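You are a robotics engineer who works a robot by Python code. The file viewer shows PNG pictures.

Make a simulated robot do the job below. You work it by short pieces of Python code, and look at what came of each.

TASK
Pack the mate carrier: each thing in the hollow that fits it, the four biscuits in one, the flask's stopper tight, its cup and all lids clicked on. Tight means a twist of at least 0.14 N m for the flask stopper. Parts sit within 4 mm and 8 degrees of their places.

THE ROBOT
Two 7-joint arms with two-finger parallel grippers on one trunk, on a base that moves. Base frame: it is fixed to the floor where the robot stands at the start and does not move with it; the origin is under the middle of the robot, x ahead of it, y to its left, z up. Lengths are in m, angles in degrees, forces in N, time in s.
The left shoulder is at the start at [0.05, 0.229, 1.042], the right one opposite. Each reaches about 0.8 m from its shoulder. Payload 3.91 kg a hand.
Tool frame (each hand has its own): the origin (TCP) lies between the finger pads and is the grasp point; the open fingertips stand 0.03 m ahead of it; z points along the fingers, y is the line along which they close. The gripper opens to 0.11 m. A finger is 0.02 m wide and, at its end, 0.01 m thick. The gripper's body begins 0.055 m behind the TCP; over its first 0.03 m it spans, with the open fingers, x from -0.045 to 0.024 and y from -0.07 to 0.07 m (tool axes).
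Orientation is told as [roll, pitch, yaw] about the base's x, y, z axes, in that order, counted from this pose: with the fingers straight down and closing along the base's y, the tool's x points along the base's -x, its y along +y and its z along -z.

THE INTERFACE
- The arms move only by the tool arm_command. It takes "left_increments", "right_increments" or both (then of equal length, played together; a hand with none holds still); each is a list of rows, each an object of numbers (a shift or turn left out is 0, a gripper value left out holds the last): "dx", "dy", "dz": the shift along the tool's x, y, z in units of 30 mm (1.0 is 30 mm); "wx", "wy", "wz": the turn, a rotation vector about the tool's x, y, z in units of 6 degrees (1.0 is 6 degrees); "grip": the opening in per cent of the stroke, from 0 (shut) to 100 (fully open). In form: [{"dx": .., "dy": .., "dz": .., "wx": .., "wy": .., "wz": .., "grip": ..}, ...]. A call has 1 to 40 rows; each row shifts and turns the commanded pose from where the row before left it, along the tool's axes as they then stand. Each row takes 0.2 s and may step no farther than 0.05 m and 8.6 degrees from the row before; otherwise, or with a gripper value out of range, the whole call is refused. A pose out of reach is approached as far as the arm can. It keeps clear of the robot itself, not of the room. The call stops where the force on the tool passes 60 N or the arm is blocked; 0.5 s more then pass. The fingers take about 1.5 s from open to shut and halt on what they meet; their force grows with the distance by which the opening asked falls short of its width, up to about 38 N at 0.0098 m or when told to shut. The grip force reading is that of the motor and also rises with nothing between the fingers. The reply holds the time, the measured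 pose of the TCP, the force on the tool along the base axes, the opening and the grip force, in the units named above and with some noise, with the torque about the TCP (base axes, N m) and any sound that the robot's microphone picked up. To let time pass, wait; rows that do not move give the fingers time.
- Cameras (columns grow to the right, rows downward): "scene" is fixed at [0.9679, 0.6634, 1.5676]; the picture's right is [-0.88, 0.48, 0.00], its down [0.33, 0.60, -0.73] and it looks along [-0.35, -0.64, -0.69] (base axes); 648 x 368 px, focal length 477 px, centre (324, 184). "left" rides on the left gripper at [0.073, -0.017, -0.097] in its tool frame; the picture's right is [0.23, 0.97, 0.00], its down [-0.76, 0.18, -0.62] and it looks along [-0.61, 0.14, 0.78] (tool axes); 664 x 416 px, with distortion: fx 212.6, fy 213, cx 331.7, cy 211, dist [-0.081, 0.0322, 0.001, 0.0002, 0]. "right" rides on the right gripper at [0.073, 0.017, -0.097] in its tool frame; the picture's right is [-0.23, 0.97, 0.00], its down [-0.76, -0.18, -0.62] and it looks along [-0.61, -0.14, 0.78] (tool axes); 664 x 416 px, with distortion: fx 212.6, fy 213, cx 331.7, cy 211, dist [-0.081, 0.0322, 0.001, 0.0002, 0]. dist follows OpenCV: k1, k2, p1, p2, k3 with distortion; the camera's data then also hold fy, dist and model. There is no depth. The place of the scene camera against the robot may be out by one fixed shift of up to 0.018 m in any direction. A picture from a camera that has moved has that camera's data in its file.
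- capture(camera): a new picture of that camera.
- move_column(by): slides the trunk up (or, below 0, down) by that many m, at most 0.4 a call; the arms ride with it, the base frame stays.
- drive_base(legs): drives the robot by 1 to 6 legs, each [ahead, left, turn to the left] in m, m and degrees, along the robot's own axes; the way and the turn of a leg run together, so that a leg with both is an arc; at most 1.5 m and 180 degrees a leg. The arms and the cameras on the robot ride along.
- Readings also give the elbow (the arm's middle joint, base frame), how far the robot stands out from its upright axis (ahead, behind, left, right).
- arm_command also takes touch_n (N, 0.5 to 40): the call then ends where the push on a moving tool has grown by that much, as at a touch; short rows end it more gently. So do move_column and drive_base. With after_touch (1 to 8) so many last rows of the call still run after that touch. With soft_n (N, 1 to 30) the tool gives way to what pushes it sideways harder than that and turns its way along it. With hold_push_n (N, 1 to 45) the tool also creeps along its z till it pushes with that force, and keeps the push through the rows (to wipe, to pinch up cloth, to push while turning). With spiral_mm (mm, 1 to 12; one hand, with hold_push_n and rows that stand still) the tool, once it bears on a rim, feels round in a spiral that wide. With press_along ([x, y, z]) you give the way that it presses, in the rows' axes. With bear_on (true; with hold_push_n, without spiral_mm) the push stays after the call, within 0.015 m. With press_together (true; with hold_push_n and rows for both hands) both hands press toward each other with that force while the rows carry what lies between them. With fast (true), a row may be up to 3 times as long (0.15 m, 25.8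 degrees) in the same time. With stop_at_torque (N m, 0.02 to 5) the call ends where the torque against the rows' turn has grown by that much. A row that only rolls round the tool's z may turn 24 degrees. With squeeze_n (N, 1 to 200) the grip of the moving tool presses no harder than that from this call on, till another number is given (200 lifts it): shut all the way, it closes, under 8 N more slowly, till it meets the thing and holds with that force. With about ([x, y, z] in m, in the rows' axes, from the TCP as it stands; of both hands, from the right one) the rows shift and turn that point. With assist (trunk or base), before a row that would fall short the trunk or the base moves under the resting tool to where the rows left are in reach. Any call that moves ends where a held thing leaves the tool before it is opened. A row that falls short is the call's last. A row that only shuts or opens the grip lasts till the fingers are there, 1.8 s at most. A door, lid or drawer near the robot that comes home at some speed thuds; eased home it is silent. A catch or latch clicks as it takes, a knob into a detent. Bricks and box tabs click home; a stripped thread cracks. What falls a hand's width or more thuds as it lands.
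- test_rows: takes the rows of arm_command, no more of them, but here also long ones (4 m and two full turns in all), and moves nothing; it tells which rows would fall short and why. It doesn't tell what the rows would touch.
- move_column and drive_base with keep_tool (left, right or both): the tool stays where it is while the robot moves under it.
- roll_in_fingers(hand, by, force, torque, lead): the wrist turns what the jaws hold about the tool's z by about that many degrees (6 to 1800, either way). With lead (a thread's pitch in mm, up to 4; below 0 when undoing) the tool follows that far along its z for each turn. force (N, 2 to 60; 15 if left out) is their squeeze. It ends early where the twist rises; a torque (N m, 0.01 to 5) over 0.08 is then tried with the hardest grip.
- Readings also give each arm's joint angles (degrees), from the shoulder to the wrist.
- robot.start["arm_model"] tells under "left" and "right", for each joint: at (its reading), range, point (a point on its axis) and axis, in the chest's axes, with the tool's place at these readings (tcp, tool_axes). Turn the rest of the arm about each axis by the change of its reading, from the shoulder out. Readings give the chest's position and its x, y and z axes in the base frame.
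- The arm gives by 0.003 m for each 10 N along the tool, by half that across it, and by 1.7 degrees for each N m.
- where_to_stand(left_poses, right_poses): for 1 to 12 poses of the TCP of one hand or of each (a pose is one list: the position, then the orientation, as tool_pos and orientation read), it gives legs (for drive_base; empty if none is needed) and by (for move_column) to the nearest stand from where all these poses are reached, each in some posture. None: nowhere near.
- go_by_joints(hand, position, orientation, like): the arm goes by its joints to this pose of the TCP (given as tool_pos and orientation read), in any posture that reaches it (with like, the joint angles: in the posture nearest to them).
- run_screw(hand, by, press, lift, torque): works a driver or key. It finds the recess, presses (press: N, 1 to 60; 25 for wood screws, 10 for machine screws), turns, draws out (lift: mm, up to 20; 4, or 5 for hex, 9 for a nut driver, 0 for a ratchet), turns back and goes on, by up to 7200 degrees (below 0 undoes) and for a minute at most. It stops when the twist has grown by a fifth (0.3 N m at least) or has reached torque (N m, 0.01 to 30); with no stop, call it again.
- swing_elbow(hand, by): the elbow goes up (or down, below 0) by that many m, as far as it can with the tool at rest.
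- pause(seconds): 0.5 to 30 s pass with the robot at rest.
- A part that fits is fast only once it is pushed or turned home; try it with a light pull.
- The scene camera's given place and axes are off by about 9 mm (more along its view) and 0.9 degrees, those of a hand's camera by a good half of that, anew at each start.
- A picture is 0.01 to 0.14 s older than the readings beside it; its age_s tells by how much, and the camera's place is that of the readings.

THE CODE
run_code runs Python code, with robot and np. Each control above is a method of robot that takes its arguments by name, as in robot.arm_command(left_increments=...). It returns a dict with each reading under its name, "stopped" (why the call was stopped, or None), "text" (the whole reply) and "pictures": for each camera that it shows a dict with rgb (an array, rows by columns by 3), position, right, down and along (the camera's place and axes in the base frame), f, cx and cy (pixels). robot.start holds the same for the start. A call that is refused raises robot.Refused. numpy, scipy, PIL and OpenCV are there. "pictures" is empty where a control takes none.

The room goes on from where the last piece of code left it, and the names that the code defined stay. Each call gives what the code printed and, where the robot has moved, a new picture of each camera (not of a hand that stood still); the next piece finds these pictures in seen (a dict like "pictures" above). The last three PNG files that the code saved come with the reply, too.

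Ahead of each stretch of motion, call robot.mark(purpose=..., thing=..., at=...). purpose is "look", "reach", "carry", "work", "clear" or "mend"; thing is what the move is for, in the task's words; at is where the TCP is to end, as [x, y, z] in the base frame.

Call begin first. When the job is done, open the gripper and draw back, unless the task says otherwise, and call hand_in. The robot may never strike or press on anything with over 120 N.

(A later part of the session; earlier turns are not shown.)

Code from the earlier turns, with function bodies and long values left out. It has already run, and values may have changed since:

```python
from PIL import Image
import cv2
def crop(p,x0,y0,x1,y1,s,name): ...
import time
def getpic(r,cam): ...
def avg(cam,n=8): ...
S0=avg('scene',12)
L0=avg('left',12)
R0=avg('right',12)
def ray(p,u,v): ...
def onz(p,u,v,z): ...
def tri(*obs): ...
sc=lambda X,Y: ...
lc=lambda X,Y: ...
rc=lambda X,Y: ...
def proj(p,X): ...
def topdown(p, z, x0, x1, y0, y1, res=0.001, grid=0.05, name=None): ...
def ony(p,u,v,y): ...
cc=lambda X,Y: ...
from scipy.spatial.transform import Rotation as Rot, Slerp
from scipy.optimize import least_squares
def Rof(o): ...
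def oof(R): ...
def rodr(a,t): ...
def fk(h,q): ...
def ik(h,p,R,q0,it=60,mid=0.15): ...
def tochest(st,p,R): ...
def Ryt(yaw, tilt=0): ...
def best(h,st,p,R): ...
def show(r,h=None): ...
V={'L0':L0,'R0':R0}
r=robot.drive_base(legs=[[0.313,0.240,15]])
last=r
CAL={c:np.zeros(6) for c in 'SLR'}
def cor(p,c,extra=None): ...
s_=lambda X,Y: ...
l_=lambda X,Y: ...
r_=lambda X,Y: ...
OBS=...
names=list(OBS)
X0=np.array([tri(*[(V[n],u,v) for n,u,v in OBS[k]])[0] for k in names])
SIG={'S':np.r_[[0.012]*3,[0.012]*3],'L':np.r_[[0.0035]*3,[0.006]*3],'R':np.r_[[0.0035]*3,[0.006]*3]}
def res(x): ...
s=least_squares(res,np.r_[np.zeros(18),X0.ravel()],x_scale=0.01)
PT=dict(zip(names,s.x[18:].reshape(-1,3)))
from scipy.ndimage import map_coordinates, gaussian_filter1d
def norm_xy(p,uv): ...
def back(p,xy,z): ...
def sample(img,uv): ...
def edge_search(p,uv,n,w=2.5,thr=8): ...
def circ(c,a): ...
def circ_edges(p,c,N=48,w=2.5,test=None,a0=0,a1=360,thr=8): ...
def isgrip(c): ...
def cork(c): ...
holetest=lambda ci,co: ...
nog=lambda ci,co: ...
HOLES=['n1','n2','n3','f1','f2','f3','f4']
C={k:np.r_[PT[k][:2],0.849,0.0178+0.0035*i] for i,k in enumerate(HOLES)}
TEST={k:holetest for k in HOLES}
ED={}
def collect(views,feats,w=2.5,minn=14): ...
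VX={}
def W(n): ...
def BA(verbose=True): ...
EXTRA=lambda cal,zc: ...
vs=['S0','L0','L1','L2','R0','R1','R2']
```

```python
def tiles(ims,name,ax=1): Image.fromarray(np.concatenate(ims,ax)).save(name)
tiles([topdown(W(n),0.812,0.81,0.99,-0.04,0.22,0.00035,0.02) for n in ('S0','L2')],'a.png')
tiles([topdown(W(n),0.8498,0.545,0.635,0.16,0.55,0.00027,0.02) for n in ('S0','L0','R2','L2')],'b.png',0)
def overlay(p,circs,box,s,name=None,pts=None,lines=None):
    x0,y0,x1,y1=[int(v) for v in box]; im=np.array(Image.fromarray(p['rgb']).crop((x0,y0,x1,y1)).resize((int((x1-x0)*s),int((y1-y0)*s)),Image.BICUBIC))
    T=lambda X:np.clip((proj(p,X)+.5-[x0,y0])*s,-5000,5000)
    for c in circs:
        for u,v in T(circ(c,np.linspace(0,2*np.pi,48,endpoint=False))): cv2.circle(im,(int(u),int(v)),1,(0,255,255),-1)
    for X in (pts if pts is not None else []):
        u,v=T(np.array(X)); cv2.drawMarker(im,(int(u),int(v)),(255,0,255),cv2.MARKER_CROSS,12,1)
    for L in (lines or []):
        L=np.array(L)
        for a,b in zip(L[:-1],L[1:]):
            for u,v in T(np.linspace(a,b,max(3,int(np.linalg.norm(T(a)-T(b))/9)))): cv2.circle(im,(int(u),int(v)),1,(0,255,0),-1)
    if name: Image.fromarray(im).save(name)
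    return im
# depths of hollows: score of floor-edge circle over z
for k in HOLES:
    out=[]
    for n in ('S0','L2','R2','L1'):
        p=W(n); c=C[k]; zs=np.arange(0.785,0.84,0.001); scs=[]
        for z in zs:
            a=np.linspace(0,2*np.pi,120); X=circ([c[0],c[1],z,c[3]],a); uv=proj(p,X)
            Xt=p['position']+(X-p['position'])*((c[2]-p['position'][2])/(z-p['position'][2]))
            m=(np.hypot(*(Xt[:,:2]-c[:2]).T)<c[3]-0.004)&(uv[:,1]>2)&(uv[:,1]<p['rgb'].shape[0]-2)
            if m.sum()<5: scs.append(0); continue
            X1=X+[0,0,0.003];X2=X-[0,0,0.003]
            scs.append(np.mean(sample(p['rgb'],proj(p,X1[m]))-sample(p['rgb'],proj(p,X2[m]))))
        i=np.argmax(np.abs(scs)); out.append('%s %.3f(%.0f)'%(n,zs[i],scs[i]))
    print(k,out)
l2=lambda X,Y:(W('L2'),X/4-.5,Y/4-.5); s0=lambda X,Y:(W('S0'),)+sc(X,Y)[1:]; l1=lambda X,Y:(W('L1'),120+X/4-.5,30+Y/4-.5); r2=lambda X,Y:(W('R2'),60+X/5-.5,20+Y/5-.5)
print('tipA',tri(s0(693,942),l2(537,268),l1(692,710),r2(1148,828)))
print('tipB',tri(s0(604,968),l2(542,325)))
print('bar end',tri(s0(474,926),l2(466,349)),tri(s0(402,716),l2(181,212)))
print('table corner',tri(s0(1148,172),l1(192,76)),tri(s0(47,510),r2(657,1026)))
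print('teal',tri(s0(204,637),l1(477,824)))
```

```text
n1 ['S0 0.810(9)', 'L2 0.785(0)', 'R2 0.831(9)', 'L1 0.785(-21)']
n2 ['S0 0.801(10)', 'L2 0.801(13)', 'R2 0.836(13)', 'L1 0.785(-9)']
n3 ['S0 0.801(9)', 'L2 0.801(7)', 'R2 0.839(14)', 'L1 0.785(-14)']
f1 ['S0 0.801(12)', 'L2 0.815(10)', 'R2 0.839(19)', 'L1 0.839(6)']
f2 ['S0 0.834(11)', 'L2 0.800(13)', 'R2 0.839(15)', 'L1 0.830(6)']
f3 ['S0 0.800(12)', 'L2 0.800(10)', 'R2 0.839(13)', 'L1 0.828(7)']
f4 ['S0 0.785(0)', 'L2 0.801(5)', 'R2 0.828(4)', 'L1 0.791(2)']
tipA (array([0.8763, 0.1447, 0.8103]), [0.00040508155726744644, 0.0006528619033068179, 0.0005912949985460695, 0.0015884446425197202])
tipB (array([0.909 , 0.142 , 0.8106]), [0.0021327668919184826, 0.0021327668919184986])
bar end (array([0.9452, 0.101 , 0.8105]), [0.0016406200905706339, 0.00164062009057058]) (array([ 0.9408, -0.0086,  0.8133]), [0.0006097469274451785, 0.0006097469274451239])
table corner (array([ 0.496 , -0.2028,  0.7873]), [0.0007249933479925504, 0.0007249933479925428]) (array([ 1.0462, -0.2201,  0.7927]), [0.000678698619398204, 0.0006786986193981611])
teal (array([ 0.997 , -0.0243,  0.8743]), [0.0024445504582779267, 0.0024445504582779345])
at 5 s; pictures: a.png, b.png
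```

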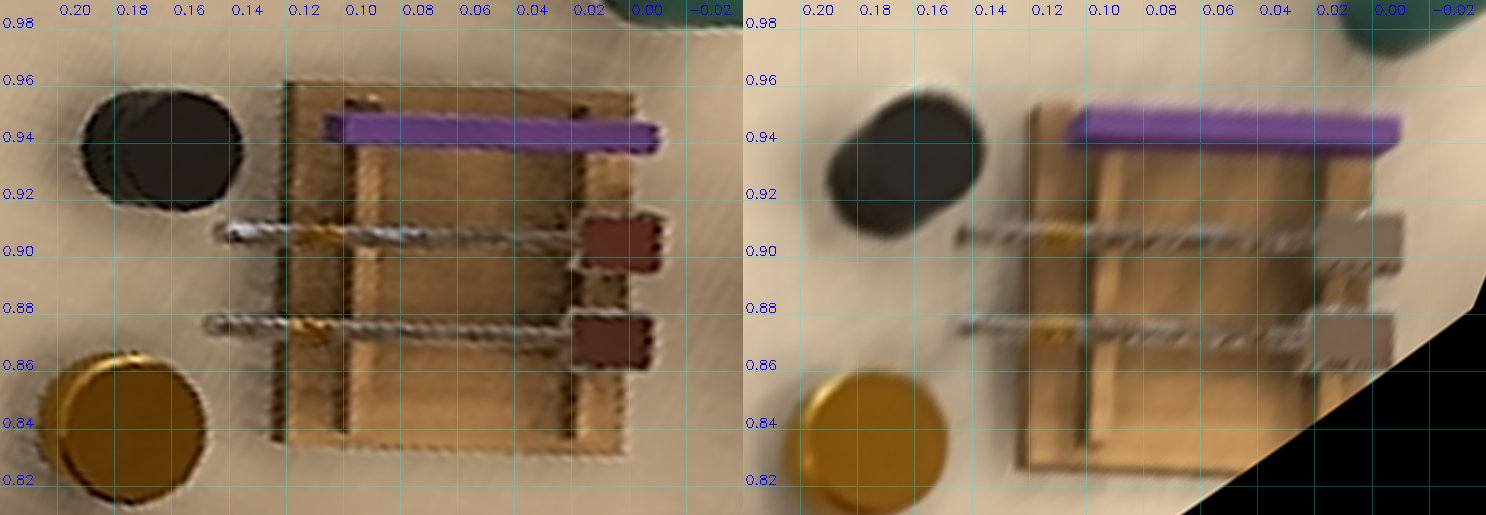

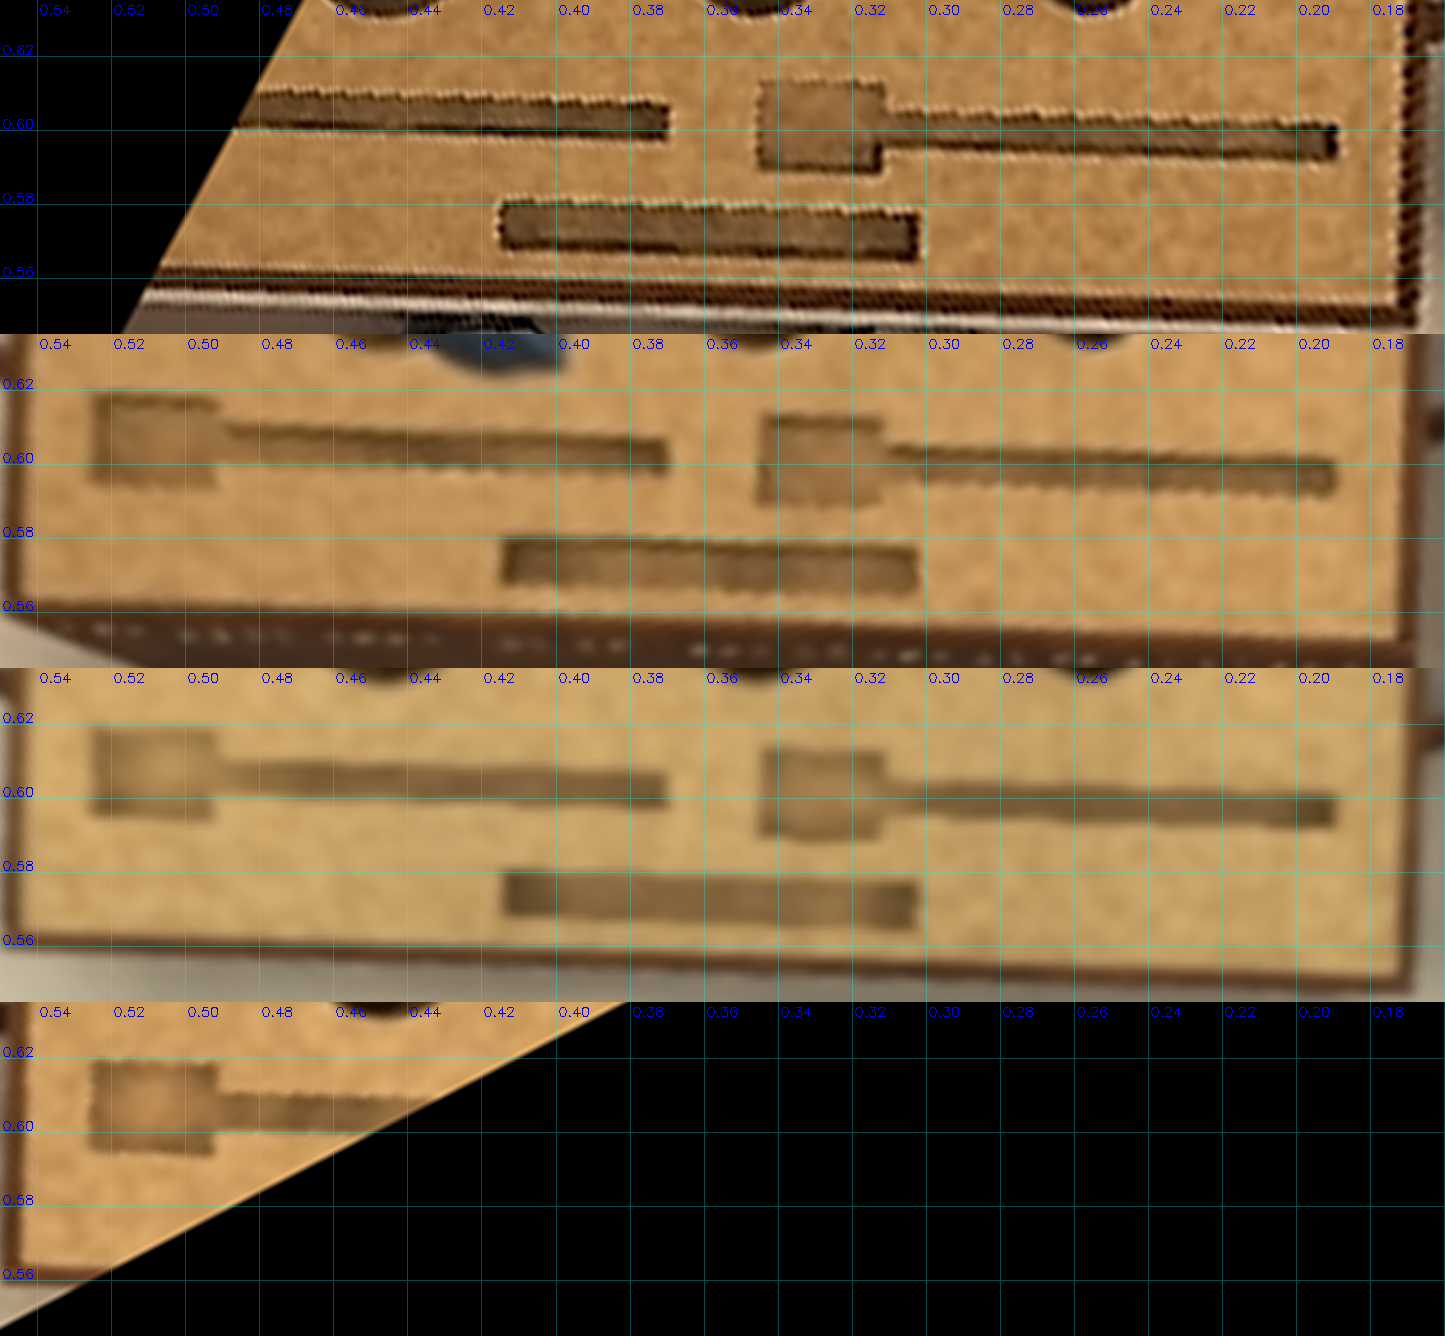

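```python
for i in range(5):
    p=robot.capture(camera='right')['pictures']['right']; print(p['position'],p['along'])
for n in ('R0','R1','R2','L0','L1','L2'): print(n,V[n]['position'],V[n]['right'],V[n]['along'])
r=robot.test_rows(right_increments=[{'dz':0.1}]); print(r)
```

```text
[0.5586 0.2604 1.3226] [ 0.6208  0.0128 -0.7839]
[0.5586 0.2604 1.3226] [ 0.6208  0.0128 -0.7839]
[0.5586 0.2604 1.3226] [ 0.6208  0.0128 -0.7839]
[0.5586 0.2604 1.3226] [ 0.6208  0.0128 -0.7839]
[0.5586 0.2604 1.3226] [ 0.6208  0.0128 -0.7839]
R0 [ 0.2656 -0.0825  1.1933] [0.2261 0.9741 0.0004] [ 0.6073 -0.1406 -0.782 ]
R1 [ 0.2654 -0.0814  1.3231] [ 0.2259  0.9741 -0.0006] [ 0.6069 -0.1412 -0.7822]
R2 [0.5586 0.2604 1.3226] [-0.0194  0.9998  0.001 ] [ 0.6208  0.0128 -0.7839]
L0 [0.4132 0.1659 1.2681] [-0.2298  0.9732 -0.0008] [ 0.6065  0.1426 -0.7822]
L1 [0.4124 0.166  1.3977] [-0.2291  0.9735 -0.001 ] [ 0.6069  0.142  -0.782 ]
L2 [0.6411 0.5365 1.3969] [-0.4604  0.8878 -0.0006] [ 0.5533  0.2864 -0.7822]
{'stopped': None, 'text': 'every row is in reach', 'every row is in reach': '', 'pictures': {}}
at 5 s; pictures: scene
```

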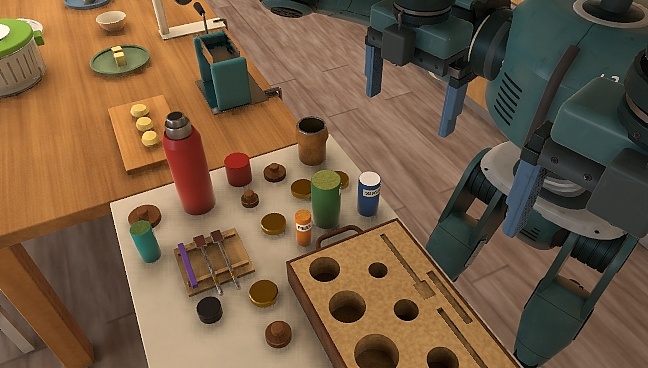

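```python
def Rs(s): return Rof([0,0,s[3]])@Rot.from_euler('y',s[4],degrees=True).as_matrix()@Rot.from_euler('x',s[5],degrees=True).as_matrix()
def S(x,y,z,yaw,tilt=0,roll=0): return np.array([x,y,z,yaw,tilt,roll],float)
def state_of(r,h,like):
    R=Rof(r[h+'_orientation'])
    s=least_squares(lambda a:np.r_[Rot.from_matrix(Rs(np.r_[0,0,0,a]).T@R).as_rotvec(),1e-5*(a-like[3:])],like[3:])
    return np.r_[r[h+'_tool_pos'],s.x]
CMD={'right':S(0.6329,0.2602,1.2275,14.2),'left':S(0.7072,0.5705,1.3009,14.2)}
def dense(s0,wps,blend):
    P=[np.array(s0,float)]+[np.array(w,float) for w in wps]; out=[P[0][None]]; cur=P[0]
    if np.isscalar(blend): blend=[blend]*len(P)
    L=[max(np.linalg.norm((b-a)[:3]),1e-6) for a,b in zip(P[:-1],P[1:])]
    for i in range(1,len(P)-1):
        b=blend[i-1]; bi,bo=(b,b) if np.isscalar(b) else b
        fa=min(bi/L[i-1],1 if i==1 else 0.5); fb=min(bo/L[i],1 if i==len(P)-2 else 0.5)
        A=P[i]+(P[i-1]-P[i])*fa; B=P[i]+(P[i+1]-P[i])*fb; t=np.linspace(0,1,60)[1:,None]
        out+=[np.linspace(cur,A,60)[1:],(1-t)**2*A+2*t*(1-t)*P[i]+t*t*B]; cur=B
    out.append(np.linspace(cur,P[-1],60)[1:]); return np.concatenate(out)
def timed(D,v=0.045,w=8.0,v0=0.25,v1=0.15,acc=0.3,n=None):
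    d=np.diff(D,axis=0); m=np.maximum(np.linalg.norm(d[:,:3],axis=1)/v,np.linalg.norm(d[:,3:],axis=1)/w); u=np.r_[0,np.cumsum(m+1e-9)]
    um=(u[1:]+u[:-1])/2; sp=np.minimum(1,np.minimum(np.sqrt(v0**2+2*acc*um),np.sqrt(v1**2+2*acc*(u[-1]-um))))
    T=np.r_[0,np.cumsum(np.diff(u)/sp)]; n=n or max(1,int(np.ceil(T[-1])))
    tt=np.linspace(0,T[-1],n+1); return np.stack([np.interp(tt,T,D[:,k]) for k in range(6)],1)
def rows_of(Q,grip=None,gat=0.0):
    rows=[]
    for i,(a,b) in enumerate(zip(Q[:-1],Q[1:])):
        Ra=Rs(a); d=Ra.T@(b[:3]-a[:3])/0.03; w=np.degrees(Rot.from_matrix(Ra.T@Rs(b)).as_rotvec())/6
        rows.append(dict(zip(('dx','dy','dz','wx','wy','wz'),[round(float(x),5) for x in np.r_[d,w]])))
    if grip is not None: rows[min(len(rows)-1,int(gat*len(rows)))]['grip']=float(np.clip(grip/0.11*100,0,100))
    return rows
def plan(h,wps,blend=0.04,**k): return timed(dense(CMD[h],wps,blend),**k)
LOG=[]
def brief(r,h):
    global last; last=r; LOG.append({k:v for k,v in r.items() if k!='pictures'})
    m=state_of(r,h,CMD[h]); 
    print(h,'t',r['clock'],'stop:',r['stopped'],'| pos',m[:3],np.round(m[3:],1),'dev mm',np.round((m-CMD[h])[:3]*1e3,1),'F',r[h+'_contact_force'],'T',r[h+'_torque'],'open',r[h+'_opening'],'gf',r[h+'_grip_force'],'\n   elbow',r[h+'_elbow'],'q',r[h+'_joint angles'],'chest z',r['chest position'][2])
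    known=('clock','left_','right_','trunk travel','robot x','stands out','chest')
    for l in r['text'].split('\n'):
        if not l.startswith(known) or not any(l.startswith(a+b) for a in ('left_','right_') for b in('tool_pos','orientation','contact_force:','torque:','opening','grip_force','joint','elbow')) and l.startswith(('left_','right_')): print('   >>',l)
    return m
def run(h,Q,grip=None,gat=0.0,tail=(),**kw):
    rows=rows_of(Q,grip,gat)+list(tail)
    r=robot.arm_command(**{h+'_increments':rows},**kw)
    CMD[h]=Q[-1].copy(); m=brief(r,h)
    if r['stopped']: CMD[h]=np.r_[m[:3],CMD[h][3:]] if np.abs(Q[-1,3:]-Q[0,3:]).max()<0.5 else m
    return r
def test(h,Q): return robot.test_rows(**{h+'_increments':rows_of(Q)})['text']
TCP={}
def snap(n,cnt=5):
    cam={'S':'scene','L':'left','R':'right'}[n[0]]; V[n]=avg(cam,cnt)
    if cam!='scene':
        TCP[n]=(np.array(last[cam+'_tool_pos']),Rof(last[cam+'_orientation']),CMD[cam].copy())
        print(n,'cam in tool',TCP[n][1].T@(V[n]['position']-TCP[n][0])*1e3)
QR=plan('right',[S(0.86,0.075,1.02,-88.2)])
QL=plan('left',[S(0.63,0.70,1.16,70,35),S(0.597,0.695,0.99,125,80)],blend=0.1)
print(len(QR),len(QL),test('right',QR),test('left',QL))
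```

```text
16 21 every row is in reach every row is in reach
at 5 s; pictures: scene
```

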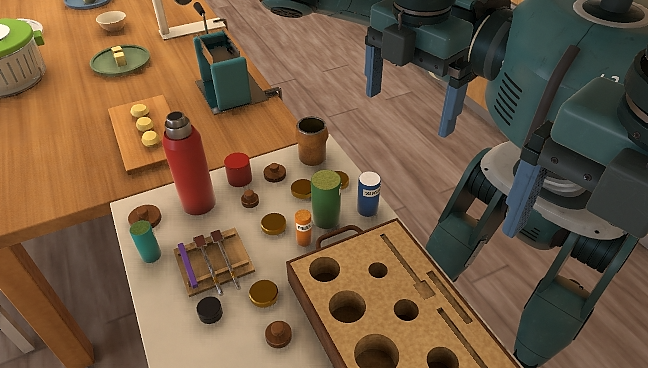

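```python
QR=plan('right',[S(0.865,0.07,1.0,-88.2)],n=len(QL)-1)
robot.mark(purpose='reach',thing='straw (bombilla)',at=[0.873,0.055,0.838])
r=robot.arm_command(right_increments=rows_of(QR,0.024,0.3),left_increments=rows_of(QL))
CMD['right']=QR[-1].copy(); CMD['left']=QL[-1].copy(); brief(r,'right'); brief(r,'left')
snap('R3'); snap('L3'); snap('S3')
```

```text
right t 9.5 stop: None | pos [0.8635 0.0696 0.9988] [-88.1  -0.1  -0.1] dev mm [-1.5 -0.4 -1.2] F [-0.2, -0.5, -0.3] T [-0.04, -0.01, 0.04] open 0.0242 gf 0.2 
   elbow [0.6339, -0.1227, 1.2083] q [102.3, 54.0, -105.2, 84.6, -82.5, 85.5, -48.3] chest z 1.1717
   >> left joints allow a turn about the tool's z of: [50.0, -290.0]
   >> right joints allow a turn about the tool's z of: [220.0, -120.0]
left t 9.5 stop: None | pos [0.5971 0.693  0.9915] [126.5  79.9  -1.4] dev mm [ 0.1 -2.   1.5] F [0.1, -0.4, 0.0] T [0.0, 0.0, 0.04] open 0.1103 gf 0.1 
   elbow [0.2249, 0.8157, 1.1634] q [96.3, 88.1, -124.0, 98.5, 1.8, 56.7, -116.1] chest z 1.1717
   >> left joints allow a turn about the tool's z of: [50.0, -290.0]
   >> right joints allow a turn about the tool's z of: [220.0, -120.0]
R3 cam in tool [ 73.3163  17.0112 -94.8986]
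L3 cam in tool [ 71.4607 -17.9722 -99.956 ]
at 10 s; pictures: scene, right, left
```

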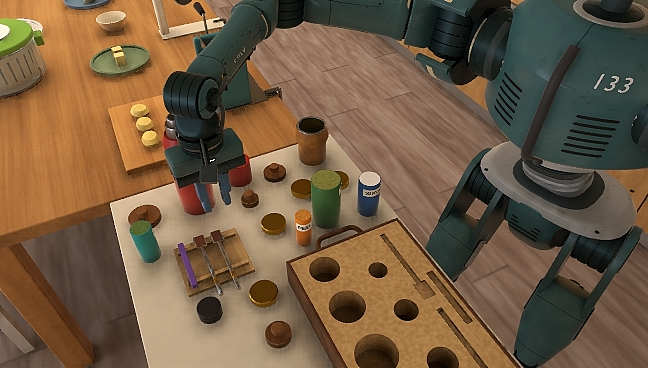

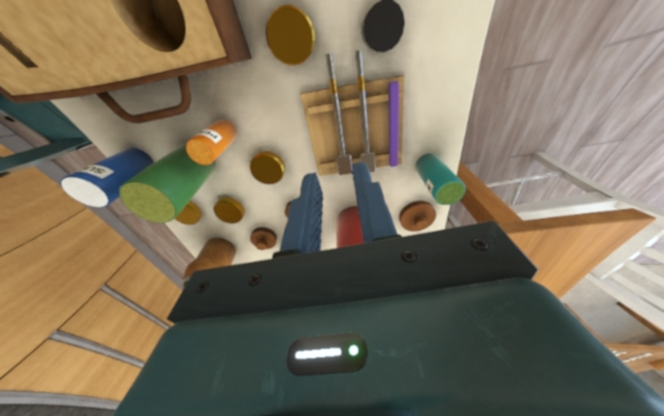

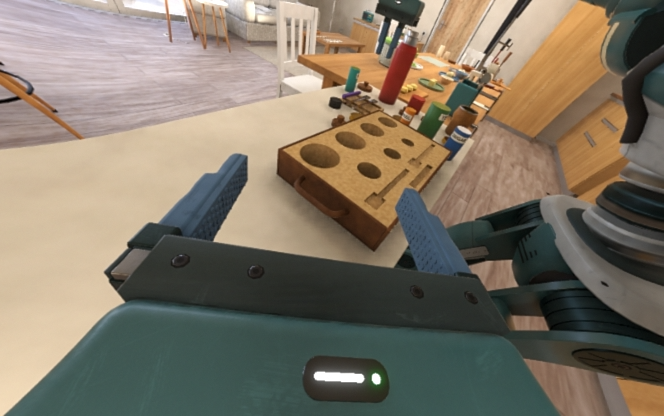

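```python
ZT=0.79
def tablecol(c): return (c.min(1)>75)&(c[:,2]>c[:,0]*0.66)&(c[:,2]<c[:,0]*0.97)&(c[:,1]>c[:,0]*0.85)&(c[:,1]<c[:,0]*1.03)
siltest=lambda ci,co: tablecol(co)&~tablecol(ci)&~(isgrip(ci)&(ci[:,2]>ci[:,0]*1.25))
def goldtest(ci,co): return tablecol(co)&(ci[:,2]<ci[:,0]*0.45)&(ci[:,1]>ci[:,0]*0.5)&(ci[:,1]<ci[:,0]*0.9)
SIL={}
def addsil(k,x,y,z,r,test=siltest,bot=True):
    C[k]=np.array([x,y,z,r]); TEST[k]=test; SIL[k]='far'
    if bot: C[k+'_b']=np.array([x,y,ZT,r]); TEST[k+'_b']=test; SIL[k+'_b']='near'
for k,(X,Y) in dict(b1=(1190,392),b2=(1011,434),b3=(868,606),b4=(819,953)).items():
    addsil(k,*onz(*s0(X,Y),0.802),0.0255,goldtest)
addsil('stopper',*onz(*s0(545,1035),0.812),0.0205,lambda ci,co:tablecol(co)&(ci.max(1)<75)&(ci[:,2]<ci[:,0]*1.25))
addsil('cup',0.7625,-0.1525,0.847,0.028,lambda ci,co:tablecol(co)&(ci[:,1]<ci[:,0]*0.55))
addsil('teal',0.997,-0.0243,0.8743,0.0185,lambda ci,co:(co.min(1)>90)&(ci[:,1]>ci[:,0]*1.05)&(ci[:,1]>ci[:,2]*1.03))
addsil('orange',0.7149,0.0886,0.871,0.015,lambda ci,co:tablecol(co)&(ci[:,2]<ci[:,0]*0.5)&(ci[:,0]>130))
def arcs(p,c,mode,m=8):
    d=p['position'][:2]-c[:2]; az=np.degrees(np.arctan2(d[1],d[0])); h=np.degrees(np.arccos(min(1,c[3]/np.linalg.norm(d))))
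    if mode=='far': return az+h+m,az+360-h-m
    if mode=='near': return az-h+m,az+h-m
    return 0,360
def collect(views,feats,w=2.5,minn=10):
    for n in views:
        p=W(n)
        for k in feats:
            a0,a1=arcs(p,C[k],SIL.get(k)); ED.pop((n,k),None)
            if a1-a0<30: continue
            e,s_=circ_edges(p,C[k],N=int((a1-a0)/7.5),w=w,test=TEST[k],a0=a0,a1=a1)
            if len(e)>=minn: ED[(n,k)]=(norm_xy(p,e),s_,e)
def BA(verbose=True,only=None):
    global ZT
    feats=sorted({k for n,k in ED}); views=sorted({n for n,k in ED if n[0]!='S'})
    nf=len(feats)
    x0=np.r_[np.concatenate([CAL[c] for c in 'SLR']),C['f1'][2],ZT,0,0,0,np.concatenate([C[k] for k in feats]),np.concatenate([VX.get(n,np.zeros(6)) for n in views])]
    def un(x):
        return {c:x[6*i:6*i+6] for i,c in enumerate('SLR')},x[18:20],dict(zip('SLR',x[20:23])),dict(zip(feats,x[23:23+4*nf].reshape(-1,4))),dict(zip(views,x[23+4*nf:].reshape(-1,6)))
    cache={}
    def f(x,det=False):
        cal,(zc,zt),b,F,vx=un(x); cams={}
        for n in {n for n,k in ED}:
            kk=cal[n[0]]+vx.get(n,0); key=kk.tobytes()
            if n not in cache or cache[n][0]!=key: cache[n]=(key,cor(V[n],kk))
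            cams[n]=cache[n][1]
        o={}
        for (n,k),(xy,s_,e) in ED.items():
            c=F[k]; key=(cache[n][0],c.tobytes(),b[n[0]])
            if (n,k) not in cache or cache[(n,k)][0]!=key:
                X=back(cams[n],xy,c[2]); rr=(np.hypot(X[:,0]-c[0],X[:,1]-c[1])-c[3])*s_
                if k in HOLES or k in SIL: rr=rr-b[n[0]]*100
                cache[(n,k)]=(key,rr)
            o[(n,k)]=cache[(n,k)][1]
        if det: return o
        rr=np.concatenate([v/(0.35 if k[1] in HOLES else 0.7) for k,v in o.items()]); rr=np.sign(rr)*np.sqrt(2*np.log1p(rr**2/2))
        ties=[np.r_[(F[k]-F[k[:-2]])[[0,1,3]],F[k][2]-zt]/1e-4 for k in feats if k.endswith('_b') and k[:-2] in F]
        return np.r_[rr,np.concatenate([cal[c]/SIG[c] for c in 'SLR']),[(F[k][2]-zc)/5e-5 for k in feats if k in HOLES],x[20:23]/0.003,np.concatenate([vx[n]/np.r_[[0.0003]*3,[0.0006]*3] for n in views]+ties),(x-x0)/0.05,EXTRA(cal,zc)]
    s=least_squares(f,x0,x_scale=0.001,max_nfev=15)
    cal,(zc,ZT),b,F,vx=un(s.x); CAL.update(cal); C.update(F); VX.update(vx)
    sd=np.sqrt(np.diag(np.linalg.inv(s.jac.T@s.jac))); cs,zs,bs,Fs,_=un(sd)
    if verbose:
        print('ZT',ZT,'zc',zc)
        for c in 'SLR': print(c,cal[c][:3]*1e3,np.degrees(cal[c][3:]),'sd',np.round(cs[c][:3]*1e3,2),np.round(np.degrees(cs[c][3:]),2),'bias',round(b[c]*100,2))
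        for k in feats:
            if not k.endswith('_b'): print(k,C[k],'sd',np.round(Fs[k]*1e3,2))
        d=f(s.x,True)
        for n in sorted({n for n,k in ED}):
            if only is None or n in only: print(n,np.round(VX.get(n,np.zeros(6))*1e3,2),' '.join('%s:%d/%.2f'%(k,len(v),np.sqrt(np.mean(v**2))) for (m,k),v in d.items() if m==n))
vs=['S0','L0','L1','L2','R0','R1','R2','R3']
t=time.time()
collect(vs,list(C),3); collect(['L3'],HOLES,3); BA(False); collect(vs,list(C),1.5); collect(['L3'],HOLES,1.5); BA(); print(time.time()-t)
overlay(W('R3'),[C[k] for k in C],(50,0,480,270),3.5,'a.png')
```

```text
ZT 0.8011876318479766 zc 0.8584145370342194
S [-0.3815  4.1966  7.5839] [-0.2398 -0.5501  0.2296] sd [1.36 1.18 0.86] [0.07 0.08 0.05] bias 0.06
L [ 4.1308 -0.0249 -7.3109] [-0.0349  0.2994  0.1964] sd [0.43 0.4  0.71] [0.04 0.04 0.04] bias -0.13
R [ -3.3963   3.3388 -11.8133] [-0.0248  0.0084  0.527 ] sd [0.35 0.45 0.66] [0.05 0.04 0.03] bias -0.33
b1 [ 0.5662 -0.0305  0.8142  0.0259] sd [0.36 0.3  0.76 0.19]
b2 [ 0.6485 -0.0447  0.8142  0.0258] sd [0.35 0.32 0.73 0.22]
b3 [0.7492 0.0201 0.8137 0.026 ] sd [0.36 0.35 0.8  0.25]
b4 [0.8348 0.1674 0.8131 0.0262] sd [0.38 0.34 0.82 0.21]
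f1 [0.728  0.206  0.8584 0.0276] sd [0.33 0.27 0.55 0.08]
f2 [0.7309 0.2913 0.8584 0.031 ] sd [0.35 0.28 0.55 0.08]
f3 [0.7341 0.3865 0.8584 0.0346] sd [0.38 0.3  0.55 0.09]
f4 [0.7375 0.4885 0.8584 0.0382] sd [0.42 0.33 0.55 0.09]
gourd_in [ 0.5762 -0.1374  0.8996  0.0288] sd [0.36 0.35 0.66 0.11]
n1 [0.6454 0.2542 0.8584 0.0168] sd [0.35 0.26 0.55 0.09]
n2 [0.6484 0.3444 0.8584 0.0204] sd [0.37 0.27 0.55 0.08]
n3 [0.6519 0.4446 0.8584 0.024 ] sd [0.4  0.3  0.55 0.08]
orange [0.7107 0.0871 0.8776 0.0162] sd [0.47 0.43 1.03 0.51]
stopper [0.9338 0.155  0.8209 0.0214] sd [0.38 0.38 0.81 0.2 ]
sugar [0.5511 0.075  0.8929 0.0215] sd [0.34 0.26 0.61 0.08]
teal [ 0.9948 -0.0268  0.8849  0.0185] sd [0.5  0.58 1.07 0.35]
yerba [0.6426 0.0557 0.9166 0.029 ] sd [0.34 0.28 0.6  0.1 ]
L0 [-0.21 -0.15 -0.33  0.23 -0.27 -0.02] n1:37/0.11 n2:43/0.11 n3:16/0.06 f1:46/0.14 f2:48/0.12 f3:45/0.12 sugar:48/0.14 yerba:25/0.42 gourd_in:39/0.41 b1:23/0.14 b1_b:20/0.23 b2:23/0.11 b2_b:19/0.27 b3:13/0.15 b4:22/0.14 stopper:14/0.13 stopper_b:19/0.16 cup_b:13/0.15 orange:21/0.14
L1 [ 0.05  0.04  0.29 -0.    0.45 -0.1 ] n1:32/0.10 n2:37/0.11 n3:42/0.10 f1:48/0.12 f2:48/0.12 f3:48/0.11 f4:11/0.05 sugar:48/0.17 yerba:46/0.51 gourd_in:44/0.47 b1:23/0.11 b1_b:20/0.20 b2:23/0.14 b2_b:20/0.18 b3:22/0.12 b4:22/0.15 stopper:22/0.10 stopper_b:21/0.33 teal:22/0.11 teal_b:21/0.23 orange:18/0.10
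L2 [ 0.17 -0.01 -0.37  0.52 -0.16 -0.2 ] n3:40/0.12 f1:20/0.15 f2:47/0.11 f3:48/0.12 f4:48/0.18 b4:22/0.15 b4_b:15/0.37 stopper:22/0.16 stopper_b:21/0.20 teal_b:21/0.14
L3 [ 0.03  0.11  0.35 -0.75  0.03  0.35] n1:48/0.10 n2:48/0.13 n3:48/0.13 f1:48/0.13 f2:48/0.14 f3:48/0.13 f4:48/0.10
R0 [ 0.15 -0.27 -0.04  0.7   0.32  0.1 ] n1:29/0.13 n2:48/0.10 n3:48/0.13 f2:18/0.24 f3:48/0.17 f4:48/0.18 gourd_in:30/0.34 b1:23/0.20 b1_b:20/0.09 b2:22/0.12 b2_b:20/0.13
R1 [ 0.06 -0.19  0.24  0.56 -0.35  0.49] n1:37/0.11 n2:48/0.09 n3:48/0.12 f2:17/0.12 f3:48/0.11 f4:48/0.13 yerba:45/0.40 gourd_in:45/0.55 b1:23/0.19 b1_b:20/0.15 b2:22/0.16 b2_b:20/0.08 b3:22/0.22 b3_b:21/0.21 b4_b:14/0.15 cup_b:21/0.06 orange:22/0.09
R2 [-0.22  0.7  -0.11 -1.38 -0.2  -0.71] n1:48/0.13 n2:48/0.10 n3:48/0.10 f1:48/0.14 f2:48/0.09 f3:48/0.12 f4:32/0.11 sugar:48/0.19 yerba:43/0.40 gourd_in:43/0.47 b1:23/0.11 b1_b:16/0.39 b2:23/0.13 b3:23/0.15 b3_b:11/0.41 b4:23/0.19 stopper:22/0.20 stopper_b:21/0.23 cup_b:17/0.12 orange:10/0.09
R3 [-0.02 -0.22 -0.17  0.11  0.24  0.21] f1:25/0.20 sugar:48/0.25 yerba:38/0.49 b1:12/0.15 b1_b:12/0.23 b2:23/0.27 b2_b:15/0.39 b3:24/0.18 b3_b:17/0.36 b4:24/0.32 stopper:19/0.16 teal:13/0.23 teal_b:18/0.17
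S0 [0. 0. 0. 0. 0. 0.] n1:44/0.15 n2:38/0.14 n3:27/0.13 f1:38/0.17 f2:47/0.14 f3:31/0.14 sugar:48/0.20 yerba:46/0.34 gourd_in:47/0.47 b1:11/0.18 b2:16/0.15 b2_b:11/0.16 b3:22/0.12 b4:16/0.12 stopper:22/0.17 stopper_b:19/0.22 teal_b:15/0.27 orange:13/0.15
2.6987709999084473
at 10 s; pictures: a.png
```

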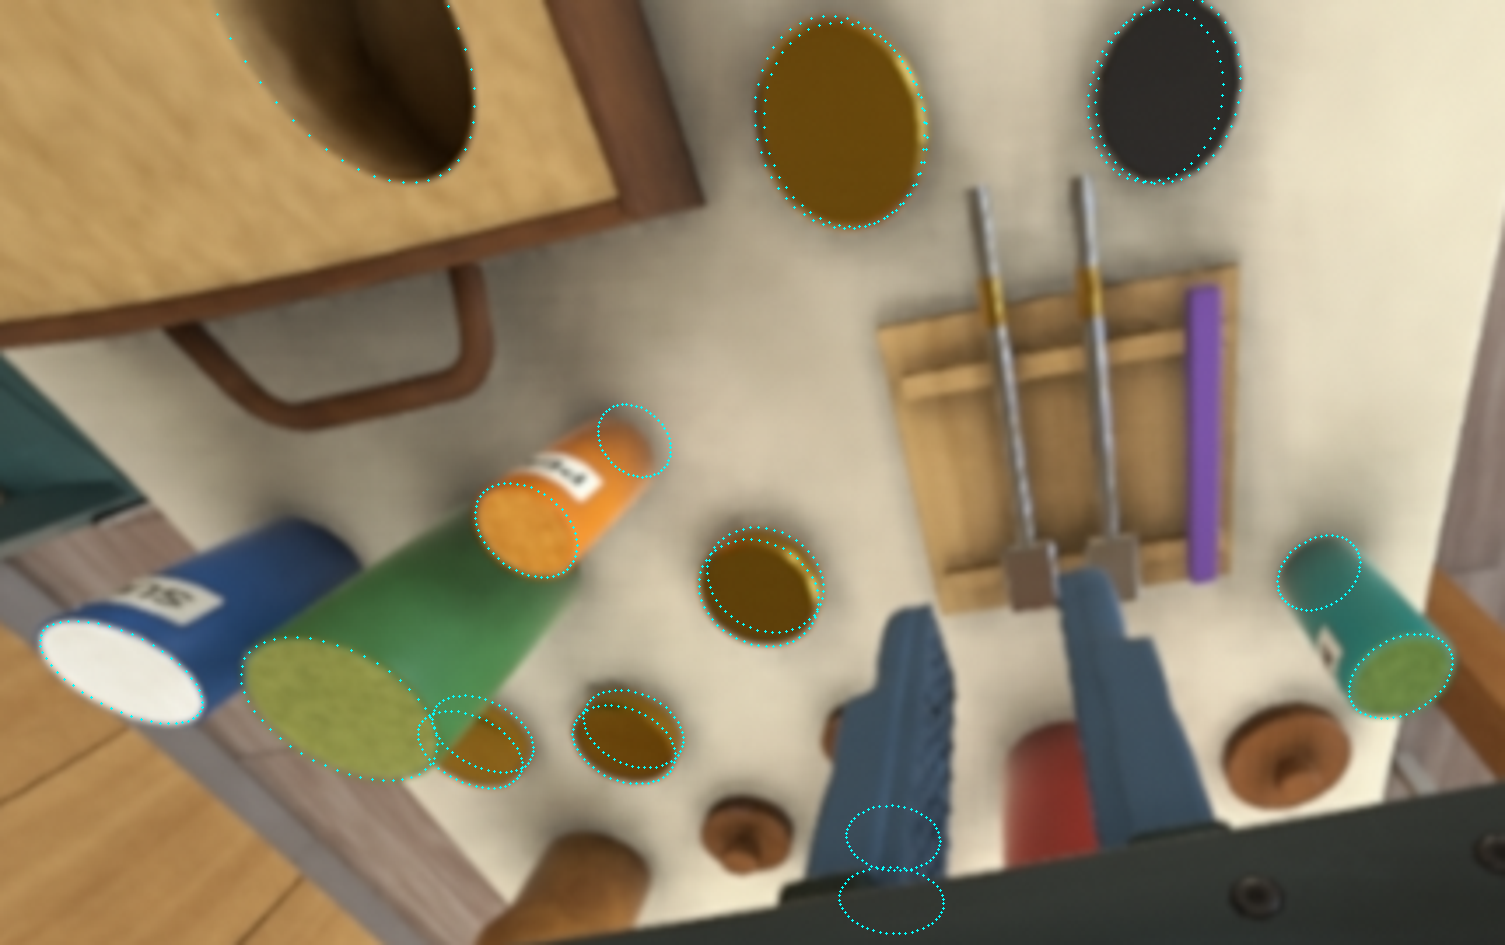

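```python
def fing(p,R,o):
    L=[]
    for s in (-1,1):
        a=s*o/2;b=s*(o/2+0.01)
        L.append([p+R@np.array(v) for v in ([0.01,a,0.0],[0.01,a,0.03],[-0.01,a,0.03],[-0.01,b,0.03],[0.01,b,0.03],[0.01,a,0.03])])
        L.append([p+R@np.array(v) for v in ([-0.01,a,0.0],[-0.01,a,0.03])]); L.append([p+R@np.array(v) for v in ([0.01,b,0.0],[0.01,b,0.03])])
    return L
p3,Rr3,_=TCP['R3']; F3=fing(p3,Rr3,0.0242)
F2=fing(np.array([0.6329,0.2602,1.2275]),Rof([0,0,14.2]),0.11)
tiles([overlay(W('R3'),[],(285,145,395,225),12,lines=F3),np.concatenate([overlay(W('R2'),[],(225,170,280,220),12,lines=F2),overlay(W('R2'),[],(405,140,460,190),12,lines=F2)],1)],'a.png',0)
tiles([overlay(W('S3'),[],(190,170,240,220),10,lines=F3),overlay(W('L3'),[],(368,15,418,65),10,lines=F3),overlay(W('S2'),[],(425,95,475,145),10,lines=F2)],'b.png')
pl,Rl,_=TCP['L3']; FL=fing(np.array([0.7072,0.5705,1.3009]),Rof([0.1,0,14.2]),0.1103)
tiles([overlay(W('L2'),[],(205,145,260,195),12,lines=FL),overlay(W('L2'),[],(385,180,440,230),12,lines=FL)],'c.png')
```

```text
at 10 s; pictures: a.png, b.png, c.png
```

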